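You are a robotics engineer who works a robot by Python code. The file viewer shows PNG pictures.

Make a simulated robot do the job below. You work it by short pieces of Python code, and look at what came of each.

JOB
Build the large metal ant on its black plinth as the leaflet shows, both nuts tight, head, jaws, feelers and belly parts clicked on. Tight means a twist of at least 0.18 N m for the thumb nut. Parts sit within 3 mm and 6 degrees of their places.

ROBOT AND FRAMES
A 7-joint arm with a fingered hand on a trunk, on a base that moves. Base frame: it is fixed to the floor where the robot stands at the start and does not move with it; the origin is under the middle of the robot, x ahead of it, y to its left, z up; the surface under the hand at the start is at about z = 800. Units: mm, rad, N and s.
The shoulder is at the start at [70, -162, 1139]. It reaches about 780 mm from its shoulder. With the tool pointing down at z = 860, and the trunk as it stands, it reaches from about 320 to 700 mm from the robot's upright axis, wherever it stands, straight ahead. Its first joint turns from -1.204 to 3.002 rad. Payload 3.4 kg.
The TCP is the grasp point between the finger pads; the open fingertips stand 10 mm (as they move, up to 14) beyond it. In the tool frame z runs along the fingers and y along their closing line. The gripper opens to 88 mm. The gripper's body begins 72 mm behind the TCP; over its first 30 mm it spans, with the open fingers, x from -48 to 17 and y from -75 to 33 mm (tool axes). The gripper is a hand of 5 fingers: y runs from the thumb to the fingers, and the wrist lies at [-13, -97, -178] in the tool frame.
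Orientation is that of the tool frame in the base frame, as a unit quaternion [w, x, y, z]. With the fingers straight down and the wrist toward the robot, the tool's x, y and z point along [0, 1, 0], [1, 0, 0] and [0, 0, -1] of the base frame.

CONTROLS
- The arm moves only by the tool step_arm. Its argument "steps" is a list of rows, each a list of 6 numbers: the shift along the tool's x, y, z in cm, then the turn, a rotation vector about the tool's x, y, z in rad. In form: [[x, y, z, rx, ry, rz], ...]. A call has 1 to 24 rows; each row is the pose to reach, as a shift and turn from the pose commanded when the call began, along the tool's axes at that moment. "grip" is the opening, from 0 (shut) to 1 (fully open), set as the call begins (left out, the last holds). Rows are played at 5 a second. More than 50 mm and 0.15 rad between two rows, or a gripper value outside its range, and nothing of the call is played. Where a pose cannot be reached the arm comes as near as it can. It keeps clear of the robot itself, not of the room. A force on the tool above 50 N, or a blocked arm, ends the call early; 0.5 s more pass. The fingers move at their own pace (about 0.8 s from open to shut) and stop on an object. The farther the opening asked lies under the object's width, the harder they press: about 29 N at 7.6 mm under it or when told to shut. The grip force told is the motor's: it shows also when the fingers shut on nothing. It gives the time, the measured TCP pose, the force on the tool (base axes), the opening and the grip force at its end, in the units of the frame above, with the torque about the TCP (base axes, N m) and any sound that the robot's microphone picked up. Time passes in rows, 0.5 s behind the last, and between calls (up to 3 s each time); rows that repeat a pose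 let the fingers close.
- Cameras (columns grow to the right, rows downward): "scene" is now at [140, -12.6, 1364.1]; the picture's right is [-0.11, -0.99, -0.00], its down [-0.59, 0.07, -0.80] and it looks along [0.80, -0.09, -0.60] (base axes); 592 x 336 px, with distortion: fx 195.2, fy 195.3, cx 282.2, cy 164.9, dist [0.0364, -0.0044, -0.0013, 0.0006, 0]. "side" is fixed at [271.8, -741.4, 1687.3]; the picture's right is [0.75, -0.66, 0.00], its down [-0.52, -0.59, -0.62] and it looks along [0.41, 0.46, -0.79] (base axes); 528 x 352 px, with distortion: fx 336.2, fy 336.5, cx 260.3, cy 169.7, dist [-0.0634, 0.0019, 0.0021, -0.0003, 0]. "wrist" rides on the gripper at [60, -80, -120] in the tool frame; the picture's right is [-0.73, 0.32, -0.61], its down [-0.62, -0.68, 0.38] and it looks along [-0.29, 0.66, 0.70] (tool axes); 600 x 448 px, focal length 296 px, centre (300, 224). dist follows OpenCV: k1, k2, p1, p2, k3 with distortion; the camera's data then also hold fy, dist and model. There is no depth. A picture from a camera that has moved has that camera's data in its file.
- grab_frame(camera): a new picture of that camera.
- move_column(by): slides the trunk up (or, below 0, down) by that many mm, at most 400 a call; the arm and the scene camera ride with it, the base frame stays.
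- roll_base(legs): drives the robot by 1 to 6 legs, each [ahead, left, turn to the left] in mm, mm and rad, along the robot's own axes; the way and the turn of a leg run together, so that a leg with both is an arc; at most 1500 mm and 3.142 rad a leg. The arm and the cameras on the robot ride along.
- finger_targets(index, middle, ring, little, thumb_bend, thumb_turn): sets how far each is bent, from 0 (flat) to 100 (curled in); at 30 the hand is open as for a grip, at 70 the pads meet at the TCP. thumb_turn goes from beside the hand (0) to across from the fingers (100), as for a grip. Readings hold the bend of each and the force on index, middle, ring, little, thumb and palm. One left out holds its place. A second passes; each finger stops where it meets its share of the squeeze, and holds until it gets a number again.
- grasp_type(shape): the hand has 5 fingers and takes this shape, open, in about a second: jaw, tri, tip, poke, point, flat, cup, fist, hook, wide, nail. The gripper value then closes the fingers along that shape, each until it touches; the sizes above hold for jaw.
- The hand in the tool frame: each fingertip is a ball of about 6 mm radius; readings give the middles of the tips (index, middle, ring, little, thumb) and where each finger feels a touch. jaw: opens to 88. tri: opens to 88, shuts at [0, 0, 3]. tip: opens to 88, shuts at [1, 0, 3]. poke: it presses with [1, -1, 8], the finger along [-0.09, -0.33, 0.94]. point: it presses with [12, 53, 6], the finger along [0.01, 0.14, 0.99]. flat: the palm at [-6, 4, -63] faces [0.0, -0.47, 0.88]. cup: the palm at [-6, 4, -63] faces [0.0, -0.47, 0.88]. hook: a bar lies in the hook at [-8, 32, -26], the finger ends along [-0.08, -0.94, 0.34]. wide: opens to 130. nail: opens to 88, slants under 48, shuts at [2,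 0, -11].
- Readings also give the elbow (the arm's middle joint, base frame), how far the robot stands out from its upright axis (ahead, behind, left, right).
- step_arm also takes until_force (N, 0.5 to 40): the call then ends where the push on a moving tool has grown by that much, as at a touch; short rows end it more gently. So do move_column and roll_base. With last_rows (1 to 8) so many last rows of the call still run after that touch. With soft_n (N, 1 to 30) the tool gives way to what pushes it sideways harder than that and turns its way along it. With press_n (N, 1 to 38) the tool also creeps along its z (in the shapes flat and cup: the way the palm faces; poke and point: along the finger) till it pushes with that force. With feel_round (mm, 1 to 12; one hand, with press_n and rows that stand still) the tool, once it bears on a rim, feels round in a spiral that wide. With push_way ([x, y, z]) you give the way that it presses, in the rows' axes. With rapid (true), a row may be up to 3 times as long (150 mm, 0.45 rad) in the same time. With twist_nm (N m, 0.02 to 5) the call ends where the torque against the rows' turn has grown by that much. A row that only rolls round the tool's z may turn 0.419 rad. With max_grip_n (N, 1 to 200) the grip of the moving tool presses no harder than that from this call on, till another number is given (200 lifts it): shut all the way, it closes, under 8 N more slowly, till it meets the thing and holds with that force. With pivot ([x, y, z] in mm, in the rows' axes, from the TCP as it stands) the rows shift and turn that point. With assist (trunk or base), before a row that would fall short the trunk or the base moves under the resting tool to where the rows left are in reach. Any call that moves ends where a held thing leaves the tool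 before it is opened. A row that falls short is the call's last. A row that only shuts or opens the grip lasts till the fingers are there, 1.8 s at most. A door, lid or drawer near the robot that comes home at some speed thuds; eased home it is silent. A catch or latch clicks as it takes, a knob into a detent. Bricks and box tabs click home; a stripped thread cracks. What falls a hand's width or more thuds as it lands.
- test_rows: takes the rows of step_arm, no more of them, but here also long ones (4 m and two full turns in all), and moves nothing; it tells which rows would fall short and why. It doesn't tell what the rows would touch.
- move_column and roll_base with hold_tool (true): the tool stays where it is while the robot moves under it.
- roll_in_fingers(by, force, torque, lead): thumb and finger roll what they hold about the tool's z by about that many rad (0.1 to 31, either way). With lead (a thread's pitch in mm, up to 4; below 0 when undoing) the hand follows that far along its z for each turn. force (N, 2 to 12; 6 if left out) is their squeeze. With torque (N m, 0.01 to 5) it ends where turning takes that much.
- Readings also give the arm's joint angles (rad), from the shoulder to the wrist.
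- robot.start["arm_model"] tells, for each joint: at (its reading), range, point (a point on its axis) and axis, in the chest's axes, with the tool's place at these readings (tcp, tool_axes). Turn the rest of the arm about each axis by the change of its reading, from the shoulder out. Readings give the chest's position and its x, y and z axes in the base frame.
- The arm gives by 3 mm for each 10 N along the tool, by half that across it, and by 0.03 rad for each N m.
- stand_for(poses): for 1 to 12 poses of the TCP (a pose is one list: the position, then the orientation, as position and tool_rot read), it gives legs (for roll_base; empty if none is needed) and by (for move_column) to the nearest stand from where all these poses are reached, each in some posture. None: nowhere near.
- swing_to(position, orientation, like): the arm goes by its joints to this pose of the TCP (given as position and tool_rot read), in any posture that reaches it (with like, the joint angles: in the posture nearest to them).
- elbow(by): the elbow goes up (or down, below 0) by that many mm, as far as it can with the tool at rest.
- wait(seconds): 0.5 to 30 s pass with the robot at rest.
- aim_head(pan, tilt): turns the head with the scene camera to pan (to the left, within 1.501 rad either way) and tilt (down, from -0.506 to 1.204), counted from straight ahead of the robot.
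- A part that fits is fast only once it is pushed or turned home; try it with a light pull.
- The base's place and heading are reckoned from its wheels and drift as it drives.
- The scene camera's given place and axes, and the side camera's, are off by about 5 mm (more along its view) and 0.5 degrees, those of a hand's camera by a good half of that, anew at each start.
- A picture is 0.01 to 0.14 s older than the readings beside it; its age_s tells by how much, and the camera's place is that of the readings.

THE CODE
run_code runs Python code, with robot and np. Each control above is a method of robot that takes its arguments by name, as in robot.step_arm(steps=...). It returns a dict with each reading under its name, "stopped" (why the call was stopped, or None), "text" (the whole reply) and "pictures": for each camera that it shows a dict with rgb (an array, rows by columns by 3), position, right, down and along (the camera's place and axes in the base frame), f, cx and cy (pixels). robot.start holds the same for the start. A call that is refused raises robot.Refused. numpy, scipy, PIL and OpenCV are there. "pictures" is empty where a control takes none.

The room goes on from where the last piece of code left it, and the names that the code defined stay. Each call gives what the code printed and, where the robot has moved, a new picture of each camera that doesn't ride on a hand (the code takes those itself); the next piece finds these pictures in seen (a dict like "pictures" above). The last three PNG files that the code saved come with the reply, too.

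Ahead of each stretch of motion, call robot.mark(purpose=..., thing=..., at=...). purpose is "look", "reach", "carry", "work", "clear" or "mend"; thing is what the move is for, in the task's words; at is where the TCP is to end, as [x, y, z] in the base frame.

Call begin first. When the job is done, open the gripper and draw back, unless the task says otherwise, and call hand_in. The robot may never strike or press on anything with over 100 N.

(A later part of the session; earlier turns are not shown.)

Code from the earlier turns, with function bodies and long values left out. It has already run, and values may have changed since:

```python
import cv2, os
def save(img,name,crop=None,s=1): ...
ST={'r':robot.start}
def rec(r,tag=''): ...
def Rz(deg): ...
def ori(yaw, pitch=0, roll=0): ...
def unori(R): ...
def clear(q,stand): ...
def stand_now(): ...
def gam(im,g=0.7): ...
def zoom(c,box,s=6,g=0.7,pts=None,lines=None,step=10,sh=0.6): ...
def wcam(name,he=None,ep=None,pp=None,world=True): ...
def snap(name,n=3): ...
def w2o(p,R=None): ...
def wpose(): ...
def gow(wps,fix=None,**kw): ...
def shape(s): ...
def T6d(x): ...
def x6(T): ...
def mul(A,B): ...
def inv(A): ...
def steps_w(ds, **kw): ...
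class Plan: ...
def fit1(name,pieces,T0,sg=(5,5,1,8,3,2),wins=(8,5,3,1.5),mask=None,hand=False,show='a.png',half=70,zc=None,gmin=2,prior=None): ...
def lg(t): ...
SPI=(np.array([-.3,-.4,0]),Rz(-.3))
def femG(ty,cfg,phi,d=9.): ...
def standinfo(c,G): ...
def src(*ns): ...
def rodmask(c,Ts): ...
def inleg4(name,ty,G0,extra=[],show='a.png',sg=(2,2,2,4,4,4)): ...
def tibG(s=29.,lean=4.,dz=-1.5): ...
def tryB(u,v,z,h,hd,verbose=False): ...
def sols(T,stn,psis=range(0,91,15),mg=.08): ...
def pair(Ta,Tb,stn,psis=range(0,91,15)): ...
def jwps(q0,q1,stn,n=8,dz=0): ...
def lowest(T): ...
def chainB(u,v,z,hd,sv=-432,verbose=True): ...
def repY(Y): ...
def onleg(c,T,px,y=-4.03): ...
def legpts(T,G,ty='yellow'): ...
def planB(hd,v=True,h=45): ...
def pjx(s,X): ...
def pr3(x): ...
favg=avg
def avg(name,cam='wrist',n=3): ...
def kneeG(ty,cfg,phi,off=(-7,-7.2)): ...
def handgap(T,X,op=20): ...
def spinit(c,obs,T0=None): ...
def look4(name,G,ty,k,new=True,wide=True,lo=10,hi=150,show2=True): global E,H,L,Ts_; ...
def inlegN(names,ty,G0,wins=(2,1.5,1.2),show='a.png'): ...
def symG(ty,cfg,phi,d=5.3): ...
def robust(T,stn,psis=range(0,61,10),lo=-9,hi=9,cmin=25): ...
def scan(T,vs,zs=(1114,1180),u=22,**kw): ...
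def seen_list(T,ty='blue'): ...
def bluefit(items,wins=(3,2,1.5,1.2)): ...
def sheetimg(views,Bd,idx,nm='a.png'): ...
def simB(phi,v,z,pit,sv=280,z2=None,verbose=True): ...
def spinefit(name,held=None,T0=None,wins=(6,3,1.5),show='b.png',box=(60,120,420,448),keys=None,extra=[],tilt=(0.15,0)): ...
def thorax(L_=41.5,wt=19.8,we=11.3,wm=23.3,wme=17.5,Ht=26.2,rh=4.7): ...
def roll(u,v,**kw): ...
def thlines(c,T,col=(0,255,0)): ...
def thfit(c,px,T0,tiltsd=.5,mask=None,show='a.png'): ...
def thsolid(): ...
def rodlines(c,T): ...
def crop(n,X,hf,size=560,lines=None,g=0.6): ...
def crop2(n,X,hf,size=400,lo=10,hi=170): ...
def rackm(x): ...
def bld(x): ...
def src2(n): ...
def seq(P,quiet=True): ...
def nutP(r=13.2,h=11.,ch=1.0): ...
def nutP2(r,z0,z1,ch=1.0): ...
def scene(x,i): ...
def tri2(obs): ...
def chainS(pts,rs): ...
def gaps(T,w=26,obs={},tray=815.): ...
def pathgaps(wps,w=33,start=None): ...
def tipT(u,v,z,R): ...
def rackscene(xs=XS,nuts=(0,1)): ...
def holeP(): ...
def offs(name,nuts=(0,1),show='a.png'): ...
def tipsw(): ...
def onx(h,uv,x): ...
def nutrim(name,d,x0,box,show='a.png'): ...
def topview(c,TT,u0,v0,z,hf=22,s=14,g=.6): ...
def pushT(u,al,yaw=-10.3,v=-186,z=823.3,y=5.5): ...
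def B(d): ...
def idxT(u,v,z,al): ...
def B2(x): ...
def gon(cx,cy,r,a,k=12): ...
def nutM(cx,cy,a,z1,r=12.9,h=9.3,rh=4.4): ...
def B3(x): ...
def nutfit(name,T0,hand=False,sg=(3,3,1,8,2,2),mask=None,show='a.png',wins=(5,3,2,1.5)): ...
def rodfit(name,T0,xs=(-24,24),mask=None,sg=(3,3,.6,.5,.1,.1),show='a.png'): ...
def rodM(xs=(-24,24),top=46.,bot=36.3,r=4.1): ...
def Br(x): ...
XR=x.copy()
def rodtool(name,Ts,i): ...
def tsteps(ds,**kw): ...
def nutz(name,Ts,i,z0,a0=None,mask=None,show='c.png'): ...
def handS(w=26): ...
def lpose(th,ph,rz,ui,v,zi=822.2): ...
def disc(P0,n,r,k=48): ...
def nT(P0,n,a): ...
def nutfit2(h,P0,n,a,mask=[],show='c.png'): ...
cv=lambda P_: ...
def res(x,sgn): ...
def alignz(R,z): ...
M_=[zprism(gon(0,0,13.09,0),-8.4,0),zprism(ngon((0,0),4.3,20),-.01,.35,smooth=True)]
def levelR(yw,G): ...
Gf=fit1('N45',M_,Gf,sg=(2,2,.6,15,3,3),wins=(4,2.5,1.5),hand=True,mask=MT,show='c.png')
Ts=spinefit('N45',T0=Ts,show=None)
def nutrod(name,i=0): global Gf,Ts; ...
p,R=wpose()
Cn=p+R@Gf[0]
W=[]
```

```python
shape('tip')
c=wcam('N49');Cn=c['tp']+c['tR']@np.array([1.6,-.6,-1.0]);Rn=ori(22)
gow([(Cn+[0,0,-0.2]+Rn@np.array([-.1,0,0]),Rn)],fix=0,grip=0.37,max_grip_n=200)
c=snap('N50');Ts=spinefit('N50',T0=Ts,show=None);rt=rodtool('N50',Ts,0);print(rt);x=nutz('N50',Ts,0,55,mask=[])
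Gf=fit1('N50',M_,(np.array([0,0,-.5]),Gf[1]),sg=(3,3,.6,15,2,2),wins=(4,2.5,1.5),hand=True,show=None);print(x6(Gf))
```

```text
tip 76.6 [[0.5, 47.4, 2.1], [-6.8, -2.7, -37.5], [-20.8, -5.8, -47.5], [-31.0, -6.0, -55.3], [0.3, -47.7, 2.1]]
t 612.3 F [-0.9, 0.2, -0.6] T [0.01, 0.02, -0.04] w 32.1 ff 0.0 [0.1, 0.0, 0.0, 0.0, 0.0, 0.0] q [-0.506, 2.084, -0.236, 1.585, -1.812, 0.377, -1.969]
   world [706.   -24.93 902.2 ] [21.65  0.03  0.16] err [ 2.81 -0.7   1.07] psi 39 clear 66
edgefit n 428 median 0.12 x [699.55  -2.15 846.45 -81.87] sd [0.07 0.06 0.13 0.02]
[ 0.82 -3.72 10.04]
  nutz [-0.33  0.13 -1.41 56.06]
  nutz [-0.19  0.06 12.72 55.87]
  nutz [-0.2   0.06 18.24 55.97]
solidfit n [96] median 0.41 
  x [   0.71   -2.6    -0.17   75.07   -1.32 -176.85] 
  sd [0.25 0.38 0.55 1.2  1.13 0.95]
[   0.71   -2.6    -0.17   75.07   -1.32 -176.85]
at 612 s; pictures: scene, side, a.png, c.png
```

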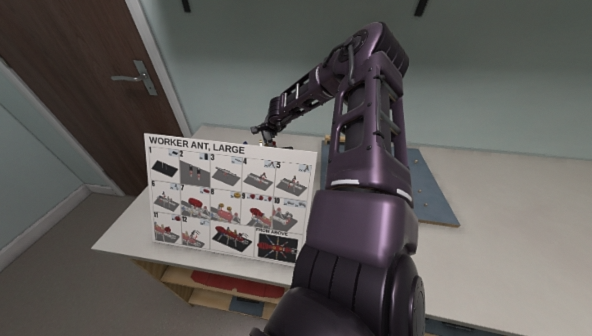

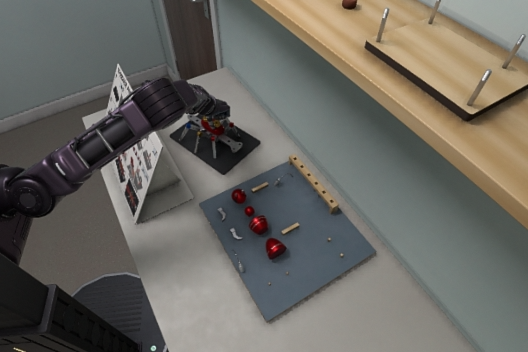

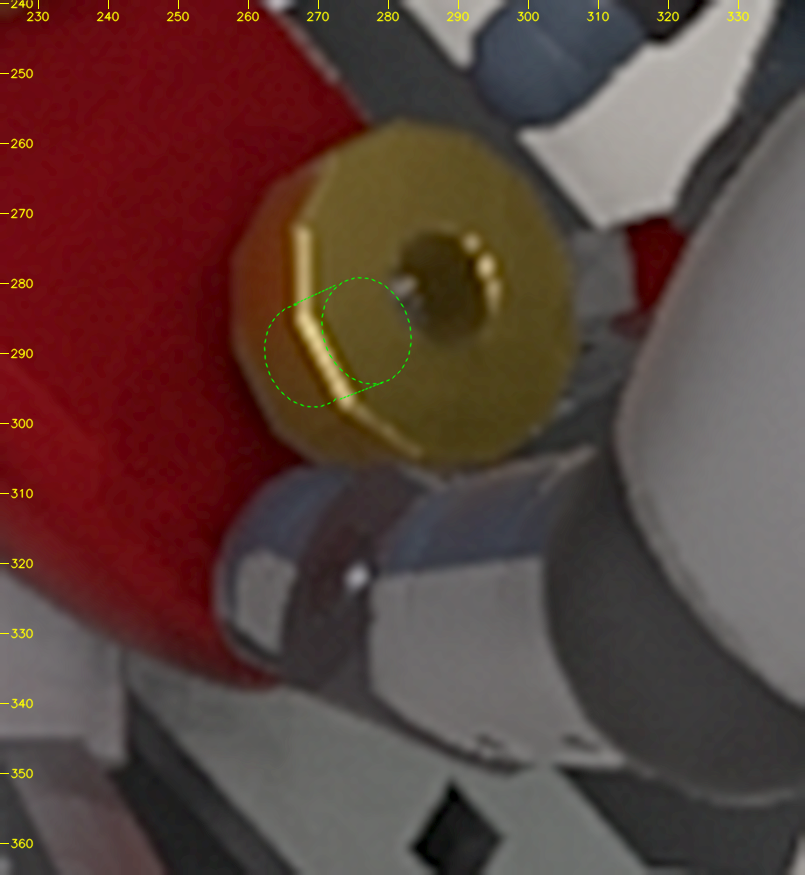

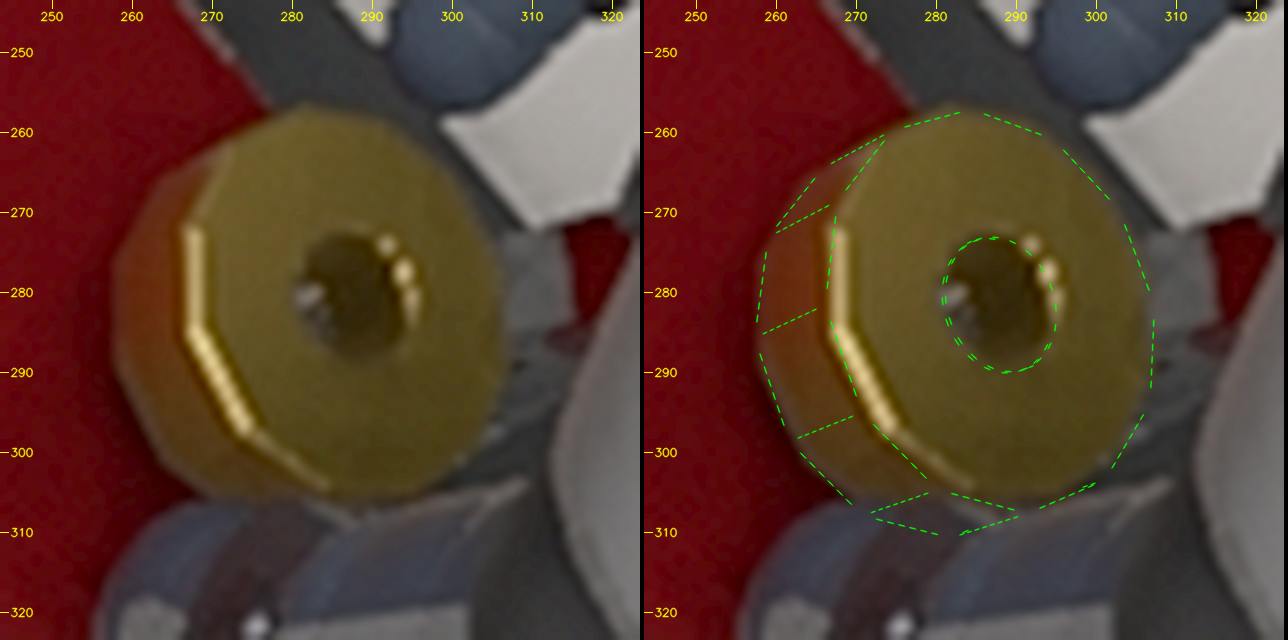

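```python
tsteps([(.4,-1.7,.2),(.8,-3.2,.5)])
def rolltxt(r): print('; '.join(l for l in r['text'].split('\n') if not l.startswith(('chest','head','stands','robot x','trunk','elbow','joint','bend','shape'))))
r=rec(robot.roll_in_fingers(by=19,force=6,torque=0.25,lead=1.25));rolltxt(r)
c=snap('N51');Ts=spinefit('N51',T0=Ts,show=None);rt=rodtool('N51',Ts,0);print(rt);x=nutz('N51',Ts,0,52,mask=[])
```

```text
t 613.0 F [-1.0, 0.7, 0.4] T [-0.05, 0.01, -0.02] w 31.7 ff 0.0 [0.0, 0.0, 0.0, 0.0, 0.1, 0.1] q [-0.492, 2.079, -0.241, 1.602, -1.847, 0.386, -1.937]
   moved [-3.07 -1.18 -0.9 ] world [702.93 -26.11 901.3 ] [21.65  0.03  0.16] clear 64
time_s: 670.7; position: [696.5, -38.0, 897.2]; tool_rot: [-0.001, 0.572, 0.82, 0.001]; force: [0.0, -0.5, -0.6]; mean force: [1.35, 0.91, -0.16]; ft_torque: [0.01, 0.02, 0.01]; gripper_width: 22.6; finger_force: 0.0; finger forces: [0.1, 0.0, 0.1, 0.0, 0.0, 0.0]; fingertips: [[7.2, 18.8, 4.4], [-6.7, -2.0, -42.9], [-21.3, -6.5, -48.4], [-30.4, -7.0, -54.2], [-8.0, -20.0, 2.5]]; fingers rolled: 19.076; strokes: 28
edgefit n 416 median 0.10 x [698.97  -3.47 845.95 -81.77] sd [0.07 0.06 0.13 0.03]
[-0.38  0.44  5.55]
  nutz [-0.28  0.14  7.82 51.66]
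  nutz [-0.27  0.13  7.62 51.71]
  nutz [-0.26  0.11 20.79 51.59]
at 671 s; pictures: scene, side, a.png, c.png
```

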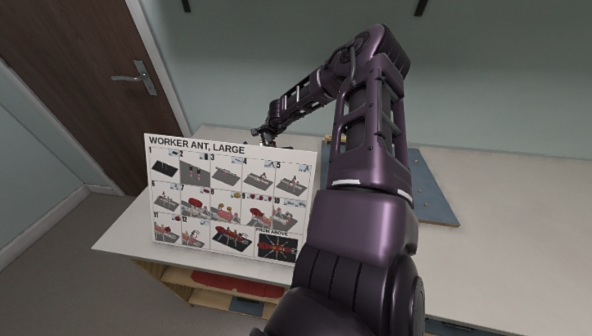

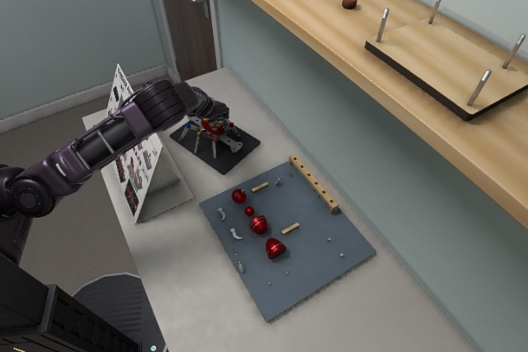

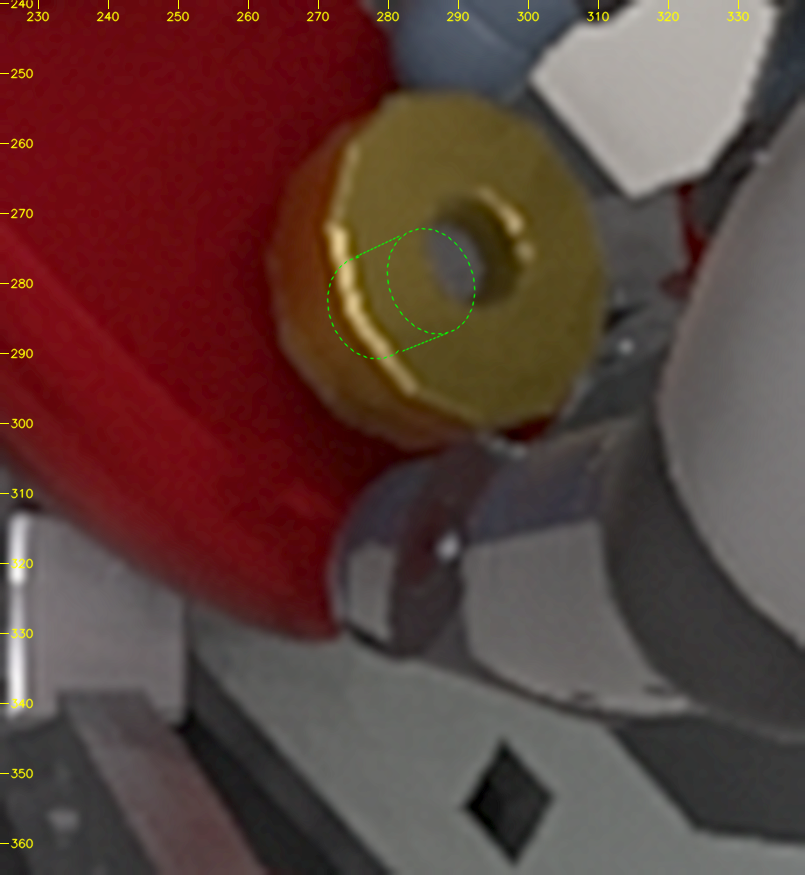

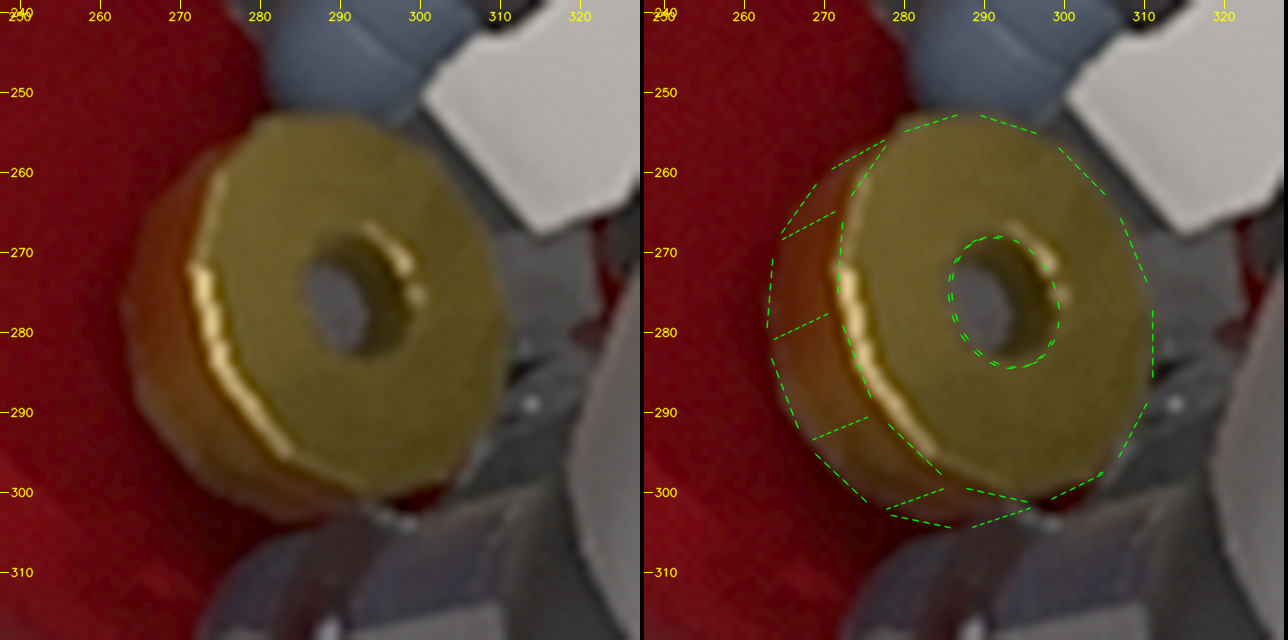

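```python
r=rec(robot.roll_in_fingers(by=14,force=6,torque=0.26,lead=1.0));rolltxt(r)
c=snap('N52');Ts=spinefit('N52',T0=Ts,show=None);rt=rodtool('N52',Ts,0);print(rt,unori(c['tR']),ST['r']['joint angles']);x=nutz('N52',Ts,0,50.5,mask=[])
```

```text
time_s: 741.4; position: [690.3, -28.4, 894.2]; tool_rot: [-0.002, 0.967, 0.253, -0.017]; force: [0.2, -0.5, -0.3]; mean force: [-0.23, -0.26, 0.26]; ft_torque: [0.0, 0.01, -0.02]; gripper_width: 50.5; finger_force: 0.0; finger forces: [0.0, 0.0, 0.0, 0.0, 0.1, 0.1]; fingertips: [[-0.4, 30.7, 3.7], [-7.2, -3.9, -39.9], [-20.9, -6.0, -47.0], [-30.9, -7.8, -52.1], [-0.2, -32.1, 2.5]]; fingers rolled: 10.996; strokes: 14
edgefit n 218 median 0.11 x [700.73  -2.16 848.95 -81.05] sd [0.07 0.19 0.33 0.05]
[ 3.52 11.72 -0.71] [-59.24  -0.71  -1.83] [-1.023, 2.354, 0.169, 1.234, -1.34, 1.22, -0.97]
  nutz [-0.01 -0.01 -1.24 50.72]
  nutz [-0.01 -0.   12.37 49.91]
  nutz [-0.02 -0.04 11.81 49.63]
at 741 s; pictures: scene, side, a.png, c.png
```

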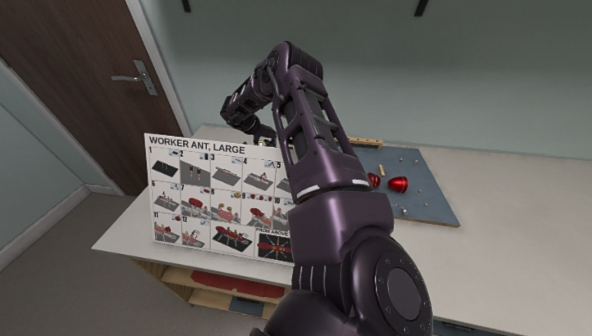

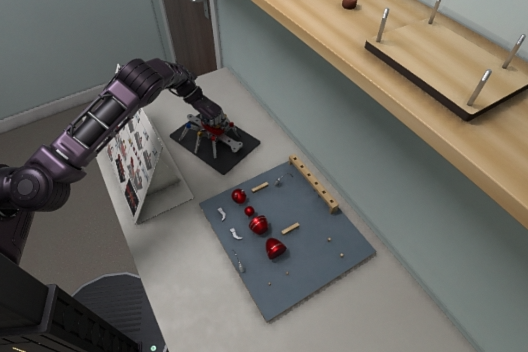

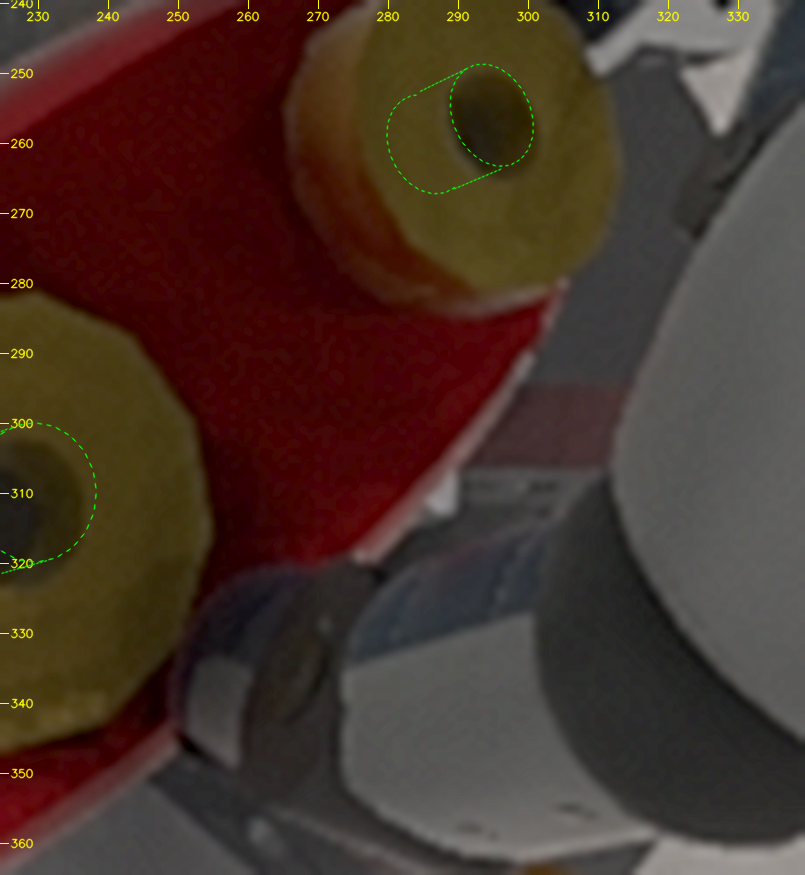

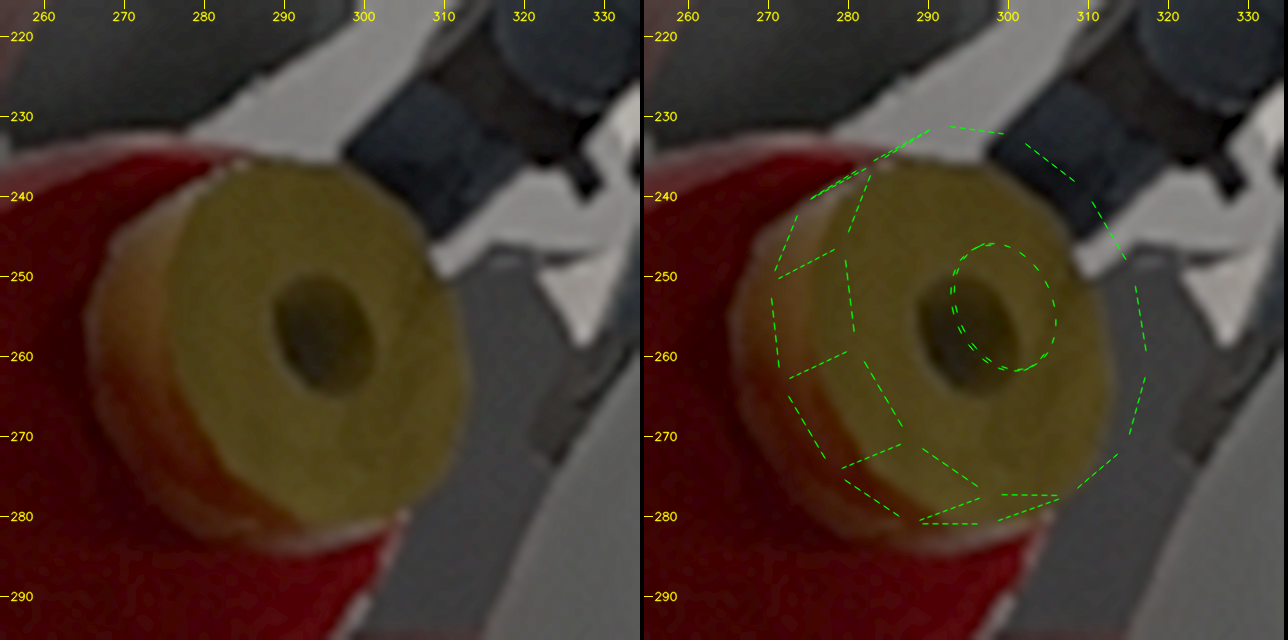

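```python
print(r['text']);print({k:v for k,v in r.items() if k not in('text','pictures')}.keys(),r['stopped'])
q=np.array(r['joint angles']);print('clear',clear(q,stand_now()))
c=snap('N53');save(cv2.resize(gam(c['rgb'],0.6),None,fx=2.2,fy=2.2,interpolation=cv2.INTER_CUBIC),'b.png')
a=favg('side',6);pp=np.ravel(pjx(a,wpose()[0]));save(zoom(a,(pp[0]-60,pp[1]-45,pp[0]+60,pp[1]+50),8),'a.png')
```

```text
time_s: 741.4
position: [690.3, -28.4, 894.2]
tool_rot: [-0.002, 0.967, 0.253, -0.017]
force: [0.2, -0.5, -0.3]
mean force: [-0.23, -0.26, 0.26]
ft_torque: [0.0, 0.01, -0.02]
gripper_width: 50.5
finger_force: 0.0
shape: tip
bend: [47.0, 93.0, 95.0, 97.0, 47.0, 100.0]
finger forces: [0.0, 0.0, 0.0, 0.0, 0.1, 0.1]
fingertips: [[-0.4, 30.7, 3.7], [-7.2, -3.9, -39.9], [-20.9, -6.0, -47.0], [-30.9, -7.8, -52.1], [-0.2, -32.1, 2.5]]
joint angles: [-1.023, 2.354, 0.169, 1.234, -1.34, 1.22, -0.97]
elbow: [468.4, -93.5, 1215.3]
trunk travel left (down, up): [-612.0, 328.0]
robot x, y, heading: [4.1, -99.1, 0.953]
stands out: [573.0, 261.0, 261.0, 567.0]
chest position: [5.3, -100.4, 1126.6]
chest axes: [[0.5787, 0.8155, -0.0008], [-0.8155, 0.5787, 0.0023], [0.0024, -0.0007, 1.0]]
head pan, tilt: [-1.0, 0.749]
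fingers rolled: 10.996
strokes: 14
dict_keys(['stopped', 'time_s', 'position', 'tool_rot', 'force', 'mean force', 'ft_torque', 'gripper_width', 'finger_force', 'shape', 'bend', 'finger forces', 'fingertips', 'joint angles', 'elbow', 'trunk travel left (down, up)', 'robot x, y, heading', 'stands out', 'chest position', 'chest axes', 'head pan, tilt', 'fingers rolled', 'strokes']) None
clear 53.57479108666173
at 741 s; pictures: b.png, a.png
```

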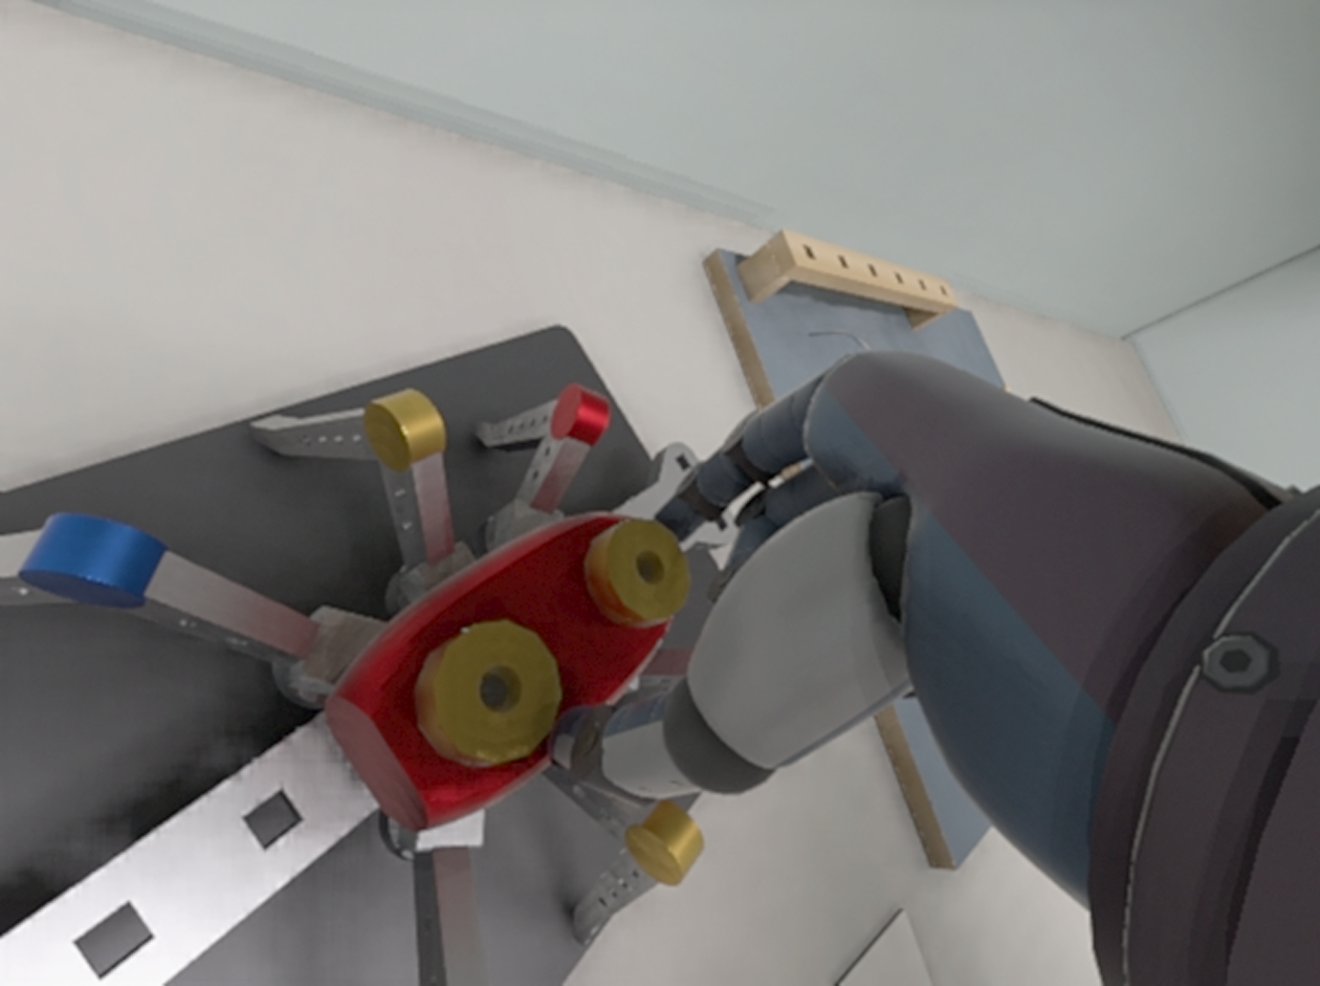

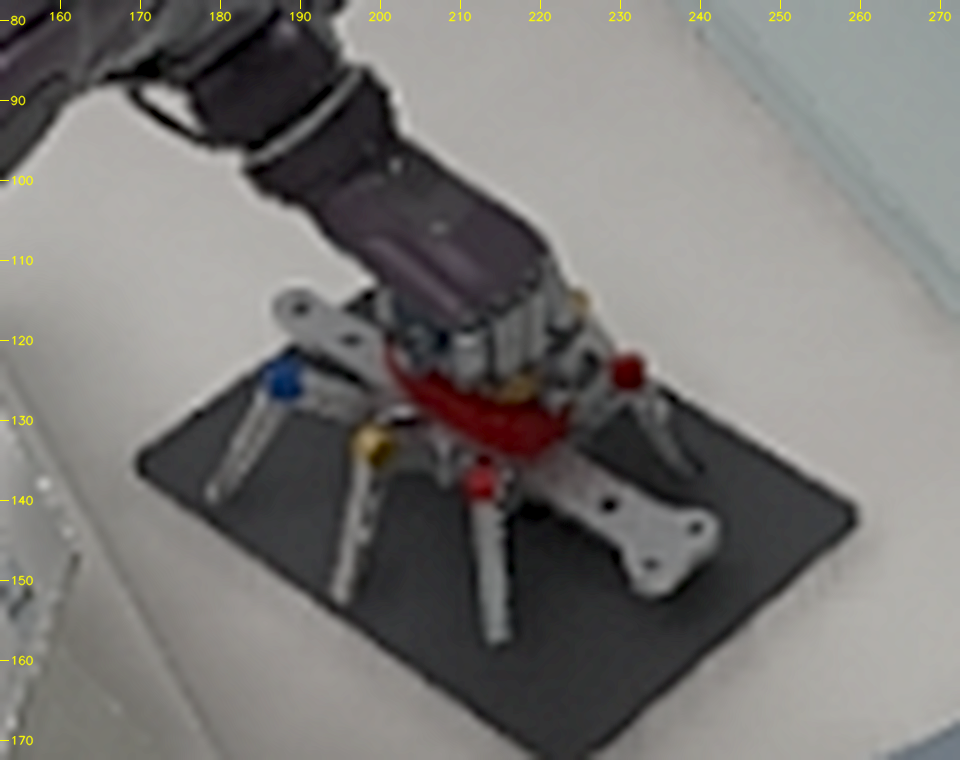

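```python
TSm=T6d(np.r_[699.4,-2.4,846.5,-81.8,.15,0]);Ta=mul(TSm,inv(SPI))
NF=Ta[0]+Ta[1]@(24+XR[2],XR[3],50.4);NR=Ta[0]+Ta[1]@(-24+XR[0],XR[1],50.4);p,R=wpose();print(R.T@(NF-p))
Rn=ori(27)
W=[(p+[0,0,6],R),(NF+[-3,3,7],ori(-25)),(NF+[0,0,7],Rn)];Plan().go(W).go([(NF,Rn)]).go([(NF,ori(-10))])
robot.mark(purpose='mend',thing='second thumb nut, recentre to tighten',at=[float(a) for a in w2o(NF)])
gow(W,fix=0,v=10,w=0.14,grip=0.6)
shape('tri')
c=snap('N54');Ts=spinefit('N54',T0=TSm,box=(60,120,380,448));rt=rodtool('N54',Ts,0);print(rt);x=nutz('N54',Ts,0,50.5,mask=[])
```

```text
[ 1.9  11.1  -2.84]
go       ok clr  51 mg 0.13 |q6| 0.33 [-0.5   2.06 -0.23  1.56 -1.68  0.33 -2.2 ] psi 40 clr 67 [695. 105. 904.] [27.  0. -0.]
go       ok clr  63 mg 0.51 |q6| 0.32 [-0.53  2.05 -0.22  1.56 -1.71  0.32 -2.17] psi 40 clr 63 [695. 105. 897.] [27. -0.  0.]
go       ok clr  50 mg 0.42 |q6| 0.33 [-0.7   2.14 -0.02  1.58 -1.9   0.78 -1.35] psi 39 clr 50 [695. 105. 897.] [-10.   0.   0.]
t 745.4 F [-0.5, -0.2, -0.5] T [0.03, 0.02, -0.01] w 52.4 ff 0.1 [0.0, 0.0, 0.0, 0.1, 0.0, 0.0] q [-0.482, 2.11, -0.298, 1.593, -1.728, 0.29, -2.103]
   world [701.72 -25.54 905.4 ] [26.87  0.15 -0.45] err [-0.39  0.24  1.56] psi 36 clear 67
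tri 81.0 [[7.5, 49.4, 2.1], [-8.2, 47.0, 4.4], [-20.9, -6.0, -47.0], [-30.9, -7.8, -52.1], [-0.4, -49.8, 1.3]]
edgefit n 331 median 0.14 x [699.71  -0.83 847.77 -81.07] sd [0.1  0.1  0.17 0.04]
[ 0.93  1.62 11.83]
  nutz [-0.04 -0.    9.39 50.76]
  nutz [-0.02 -0.01 13.23 50.8 ]
  nutz [-0.01 -0.02 13.57 50.82]
at 747 s; pictures: scene, side, b.png, a.png, c.png
```

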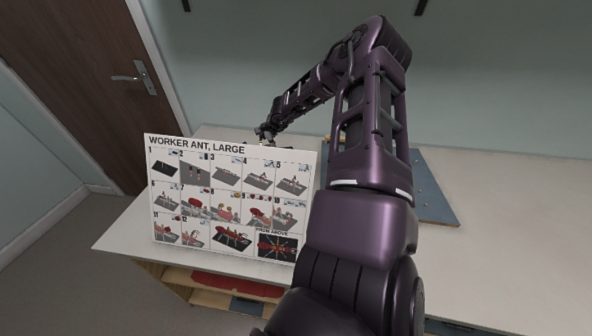

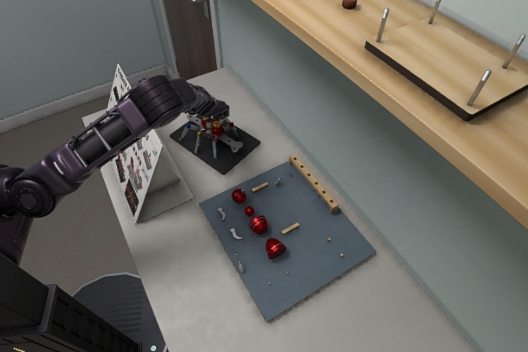

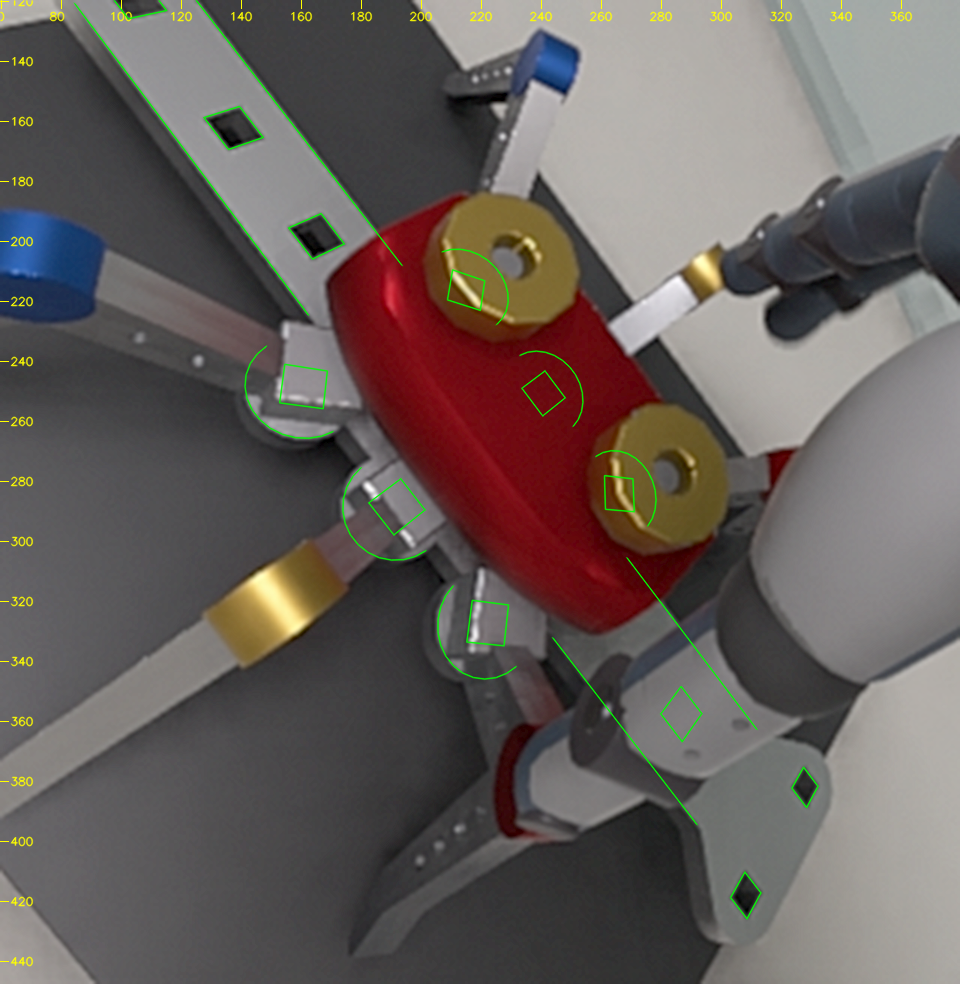

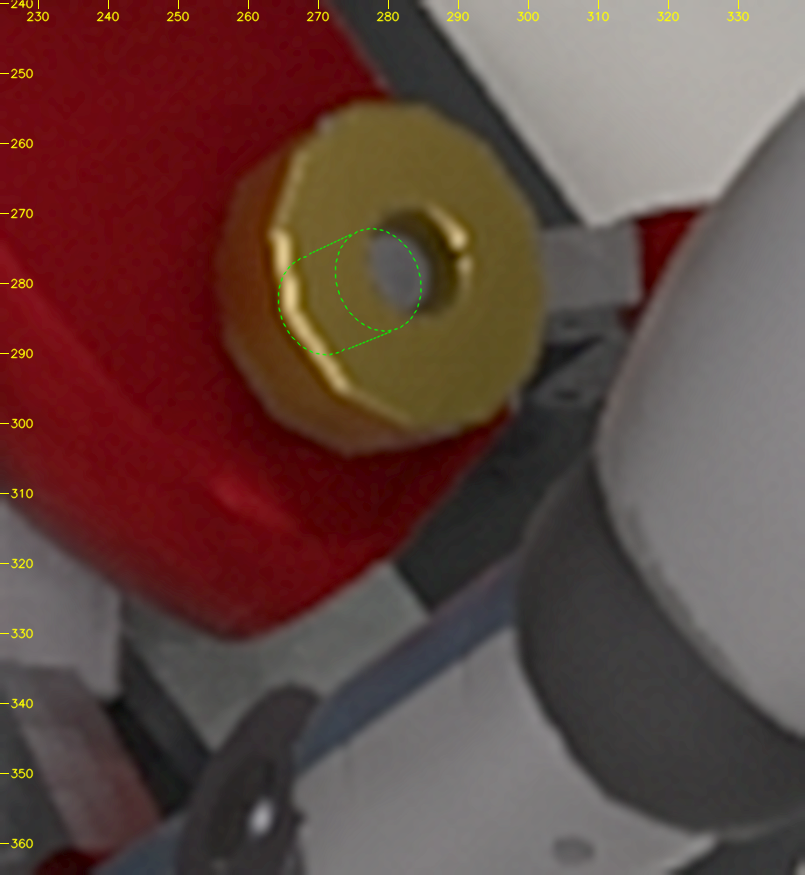

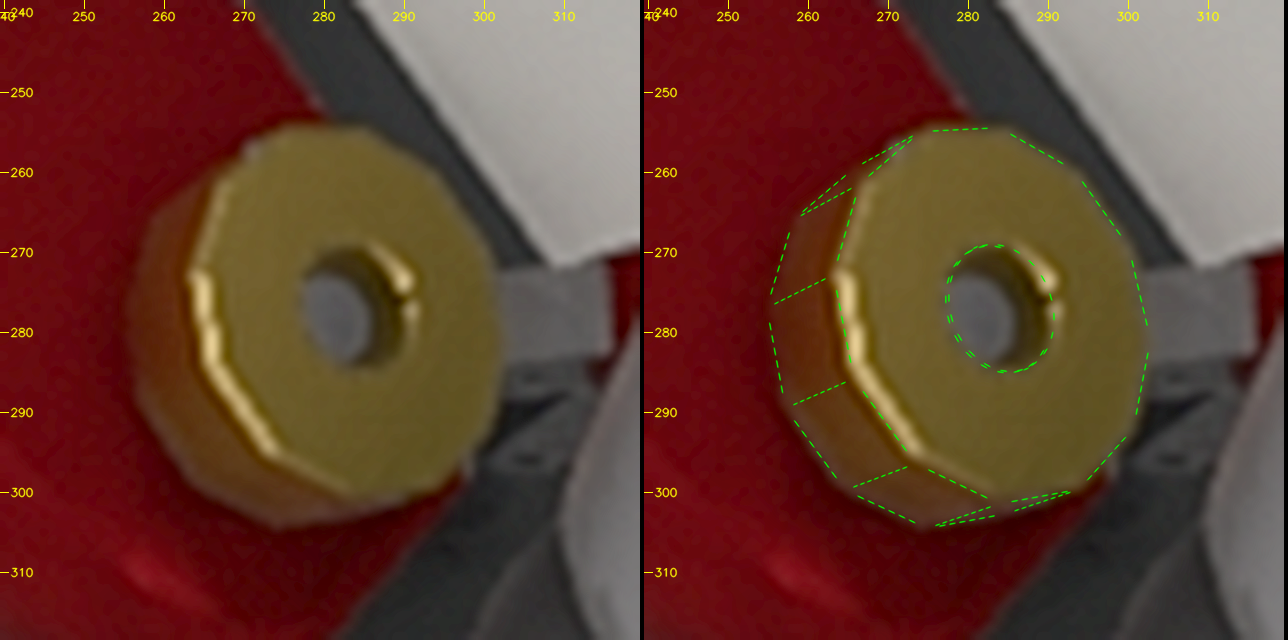

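```python
import os
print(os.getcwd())
for n in ['tsteps','steps_w','gow','grip','shape','rec','brief','snap','wcam','rodtool','nutz','spinefit','relocS','hsteps','tgt','holeT','rolltxt']:
    try:
        src(n)
    except Exception as e:
        print(n,'ERR',e)
```

```text
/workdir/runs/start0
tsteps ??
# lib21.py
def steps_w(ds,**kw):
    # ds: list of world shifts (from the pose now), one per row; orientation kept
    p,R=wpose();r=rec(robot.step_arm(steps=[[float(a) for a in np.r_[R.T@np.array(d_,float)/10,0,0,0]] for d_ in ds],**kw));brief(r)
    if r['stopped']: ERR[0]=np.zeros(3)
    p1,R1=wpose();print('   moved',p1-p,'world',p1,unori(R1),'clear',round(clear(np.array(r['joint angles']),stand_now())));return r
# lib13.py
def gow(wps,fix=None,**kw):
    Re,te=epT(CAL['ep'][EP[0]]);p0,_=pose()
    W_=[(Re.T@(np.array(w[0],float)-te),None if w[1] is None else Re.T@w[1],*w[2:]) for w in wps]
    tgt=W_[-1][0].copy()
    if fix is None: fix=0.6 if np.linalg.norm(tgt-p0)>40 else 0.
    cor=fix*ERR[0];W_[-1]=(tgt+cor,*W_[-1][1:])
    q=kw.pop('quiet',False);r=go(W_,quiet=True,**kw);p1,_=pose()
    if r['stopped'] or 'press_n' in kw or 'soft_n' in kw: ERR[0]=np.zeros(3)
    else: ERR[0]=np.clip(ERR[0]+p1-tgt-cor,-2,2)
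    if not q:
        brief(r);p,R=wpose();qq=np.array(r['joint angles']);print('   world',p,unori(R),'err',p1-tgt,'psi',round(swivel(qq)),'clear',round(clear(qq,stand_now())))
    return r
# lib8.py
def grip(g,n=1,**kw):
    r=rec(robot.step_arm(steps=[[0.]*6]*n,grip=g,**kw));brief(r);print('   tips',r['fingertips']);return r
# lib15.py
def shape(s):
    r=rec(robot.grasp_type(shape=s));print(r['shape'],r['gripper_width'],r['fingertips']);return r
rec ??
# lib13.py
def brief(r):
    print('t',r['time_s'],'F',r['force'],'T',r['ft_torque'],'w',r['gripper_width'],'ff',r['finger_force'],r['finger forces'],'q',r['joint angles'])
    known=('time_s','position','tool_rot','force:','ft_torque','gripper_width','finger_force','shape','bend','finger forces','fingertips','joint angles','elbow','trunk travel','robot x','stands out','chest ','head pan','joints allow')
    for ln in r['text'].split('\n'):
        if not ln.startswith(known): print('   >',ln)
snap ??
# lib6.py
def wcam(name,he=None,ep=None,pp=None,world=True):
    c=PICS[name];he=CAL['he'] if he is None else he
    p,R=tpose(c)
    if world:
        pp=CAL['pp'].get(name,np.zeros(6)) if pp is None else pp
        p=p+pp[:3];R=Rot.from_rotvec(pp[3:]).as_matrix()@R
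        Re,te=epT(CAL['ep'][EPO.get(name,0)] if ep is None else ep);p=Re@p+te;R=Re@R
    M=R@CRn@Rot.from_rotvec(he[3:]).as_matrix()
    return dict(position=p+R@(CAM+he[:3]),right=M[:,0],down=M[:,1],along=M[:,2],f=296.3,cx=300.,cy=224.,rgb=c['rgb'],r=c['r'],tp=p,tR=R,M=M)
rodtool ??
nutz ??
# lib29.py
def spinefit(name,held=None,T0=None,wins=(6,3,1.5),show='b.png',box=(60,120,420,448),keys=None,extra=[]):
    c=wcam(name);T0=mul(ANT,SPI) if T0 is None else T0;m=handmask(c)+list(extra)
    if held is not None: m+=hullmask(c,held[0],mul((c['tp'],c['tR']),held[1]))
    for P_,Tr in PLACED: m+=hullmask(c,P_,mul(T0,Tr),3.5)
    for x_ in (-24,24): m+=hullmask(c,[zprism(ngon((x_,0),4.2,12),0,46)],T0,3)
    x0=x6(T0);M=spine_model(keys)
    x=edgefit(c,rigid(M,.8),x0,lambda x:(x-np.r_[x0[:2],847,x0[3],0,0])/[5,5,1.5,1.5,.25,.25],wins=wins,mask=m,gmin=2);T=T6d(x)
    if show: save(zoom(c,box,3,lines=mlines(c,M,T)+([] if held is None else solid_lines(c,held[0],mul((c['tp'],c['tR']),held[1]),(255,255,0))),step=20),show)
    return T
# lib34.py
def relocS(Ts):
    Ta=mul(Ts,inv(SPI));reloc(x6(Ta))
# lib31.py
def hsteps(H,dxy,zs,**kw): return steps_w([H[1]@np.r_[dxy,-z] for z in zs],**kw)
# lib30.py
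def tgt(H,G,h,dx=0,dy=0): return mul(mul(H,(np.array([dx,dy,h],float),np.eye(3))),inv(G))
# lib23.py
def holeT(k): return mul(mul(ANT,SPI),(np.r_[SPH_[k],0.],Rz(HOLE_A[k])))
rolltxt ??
at 747 s; pictures: none, as the robot has not moved
```

```python
import inspect,glob
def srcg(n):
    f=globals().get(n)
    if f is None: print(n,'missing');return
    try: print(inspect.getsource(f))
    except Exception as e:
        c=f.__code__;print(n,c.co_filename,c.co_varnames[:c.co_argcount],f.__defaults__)
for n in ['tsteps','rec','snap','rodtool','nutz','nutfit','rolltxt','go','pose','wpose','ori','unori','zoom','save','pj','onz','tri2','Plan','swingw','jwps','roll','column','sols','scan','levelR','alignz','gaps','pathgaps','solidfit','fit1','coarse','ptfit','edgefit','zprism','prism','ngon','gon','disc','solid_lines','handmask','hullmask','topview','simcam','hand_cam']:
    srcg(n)
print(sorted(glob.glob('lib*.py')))
```

```text
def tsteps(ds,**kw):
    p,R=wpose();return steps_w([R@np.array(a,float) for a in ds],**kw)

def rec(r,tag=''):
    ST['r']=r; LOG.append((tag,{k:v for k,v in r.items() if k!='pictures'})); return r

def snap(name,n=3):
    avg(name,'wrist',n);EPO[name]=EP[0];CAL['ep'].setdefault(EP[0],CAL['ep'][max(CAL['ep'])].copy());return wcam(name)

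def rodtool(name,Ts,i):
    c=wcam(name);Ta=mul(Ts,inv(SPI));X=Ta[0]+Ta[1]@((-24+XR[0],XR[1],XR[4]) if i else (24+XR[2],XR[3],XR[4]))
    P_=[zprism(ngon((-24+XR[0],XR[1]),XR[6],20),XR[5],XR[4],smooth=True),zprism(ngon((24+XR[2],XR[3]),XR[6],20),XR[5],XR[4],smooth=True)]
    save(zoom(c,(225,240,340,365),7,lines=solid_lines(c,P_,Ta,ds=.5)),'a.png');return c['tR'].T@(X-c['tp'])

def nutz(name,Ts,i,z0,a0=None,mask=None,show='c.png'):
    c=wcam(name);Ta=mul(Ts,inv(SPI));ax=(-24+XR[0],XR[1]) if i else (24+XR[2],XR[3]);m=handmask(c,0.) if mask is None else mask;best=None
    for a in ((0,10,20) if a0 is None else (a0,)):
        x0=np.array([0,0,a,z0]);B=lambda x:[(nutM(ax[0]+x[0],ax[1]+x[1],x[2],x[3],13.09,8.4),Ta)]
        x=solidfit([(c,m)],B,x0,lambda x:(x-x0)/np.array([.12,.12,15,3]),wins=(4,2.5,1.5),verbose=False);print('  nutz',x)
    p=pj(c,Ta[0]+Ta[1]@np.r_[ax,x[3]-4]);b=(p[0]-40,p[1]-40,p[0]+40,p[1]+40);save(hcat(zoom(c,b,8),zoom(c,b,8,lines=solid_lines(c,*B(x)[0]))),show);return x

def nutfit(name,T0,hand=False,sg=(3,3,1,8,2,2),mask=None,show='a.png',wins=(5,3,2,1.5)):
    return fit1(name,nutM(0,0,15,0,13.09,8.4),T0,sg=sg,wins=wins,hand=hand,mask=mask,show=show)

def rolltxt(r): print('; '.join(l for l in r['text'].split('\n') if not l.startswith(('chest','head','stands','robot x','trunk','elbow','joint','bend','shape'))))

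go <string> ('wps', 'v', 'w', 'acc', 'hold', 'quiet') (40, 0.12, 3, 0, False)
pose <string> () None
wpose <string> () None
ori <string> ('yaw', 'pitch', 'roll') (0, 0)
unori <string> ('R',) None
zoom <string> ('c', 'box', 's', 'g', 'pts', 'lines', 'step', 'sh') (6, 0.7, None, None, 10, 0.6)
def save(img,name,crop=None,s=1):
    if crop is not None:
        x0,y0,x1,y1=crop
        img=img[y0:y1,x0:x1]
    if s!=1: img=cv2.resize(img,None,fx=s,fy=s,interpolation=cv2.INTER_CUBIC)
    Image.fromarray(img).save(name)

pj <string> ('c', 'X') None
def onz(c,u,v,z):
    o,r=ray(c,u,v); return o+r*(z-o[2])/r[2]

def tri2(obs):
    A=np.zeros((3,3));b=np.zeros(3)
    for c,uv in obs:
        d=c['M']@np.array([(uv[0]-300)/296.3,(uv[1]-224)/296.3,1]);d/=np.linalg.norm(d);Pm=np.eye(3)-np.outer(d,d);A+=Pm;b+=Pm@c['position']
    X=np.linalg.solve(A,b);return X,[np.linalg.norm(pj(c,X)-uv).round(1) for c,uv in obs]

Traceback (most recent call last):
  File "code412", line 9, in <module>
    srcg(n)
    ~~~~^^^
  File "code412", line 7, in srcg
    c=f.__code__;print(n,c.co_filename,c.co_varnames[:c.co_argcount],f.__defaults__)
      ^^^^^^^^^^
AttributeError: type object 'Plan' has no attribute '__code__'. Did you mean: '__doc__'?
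at 747 s; pictures: none, as the robot has not moved
```

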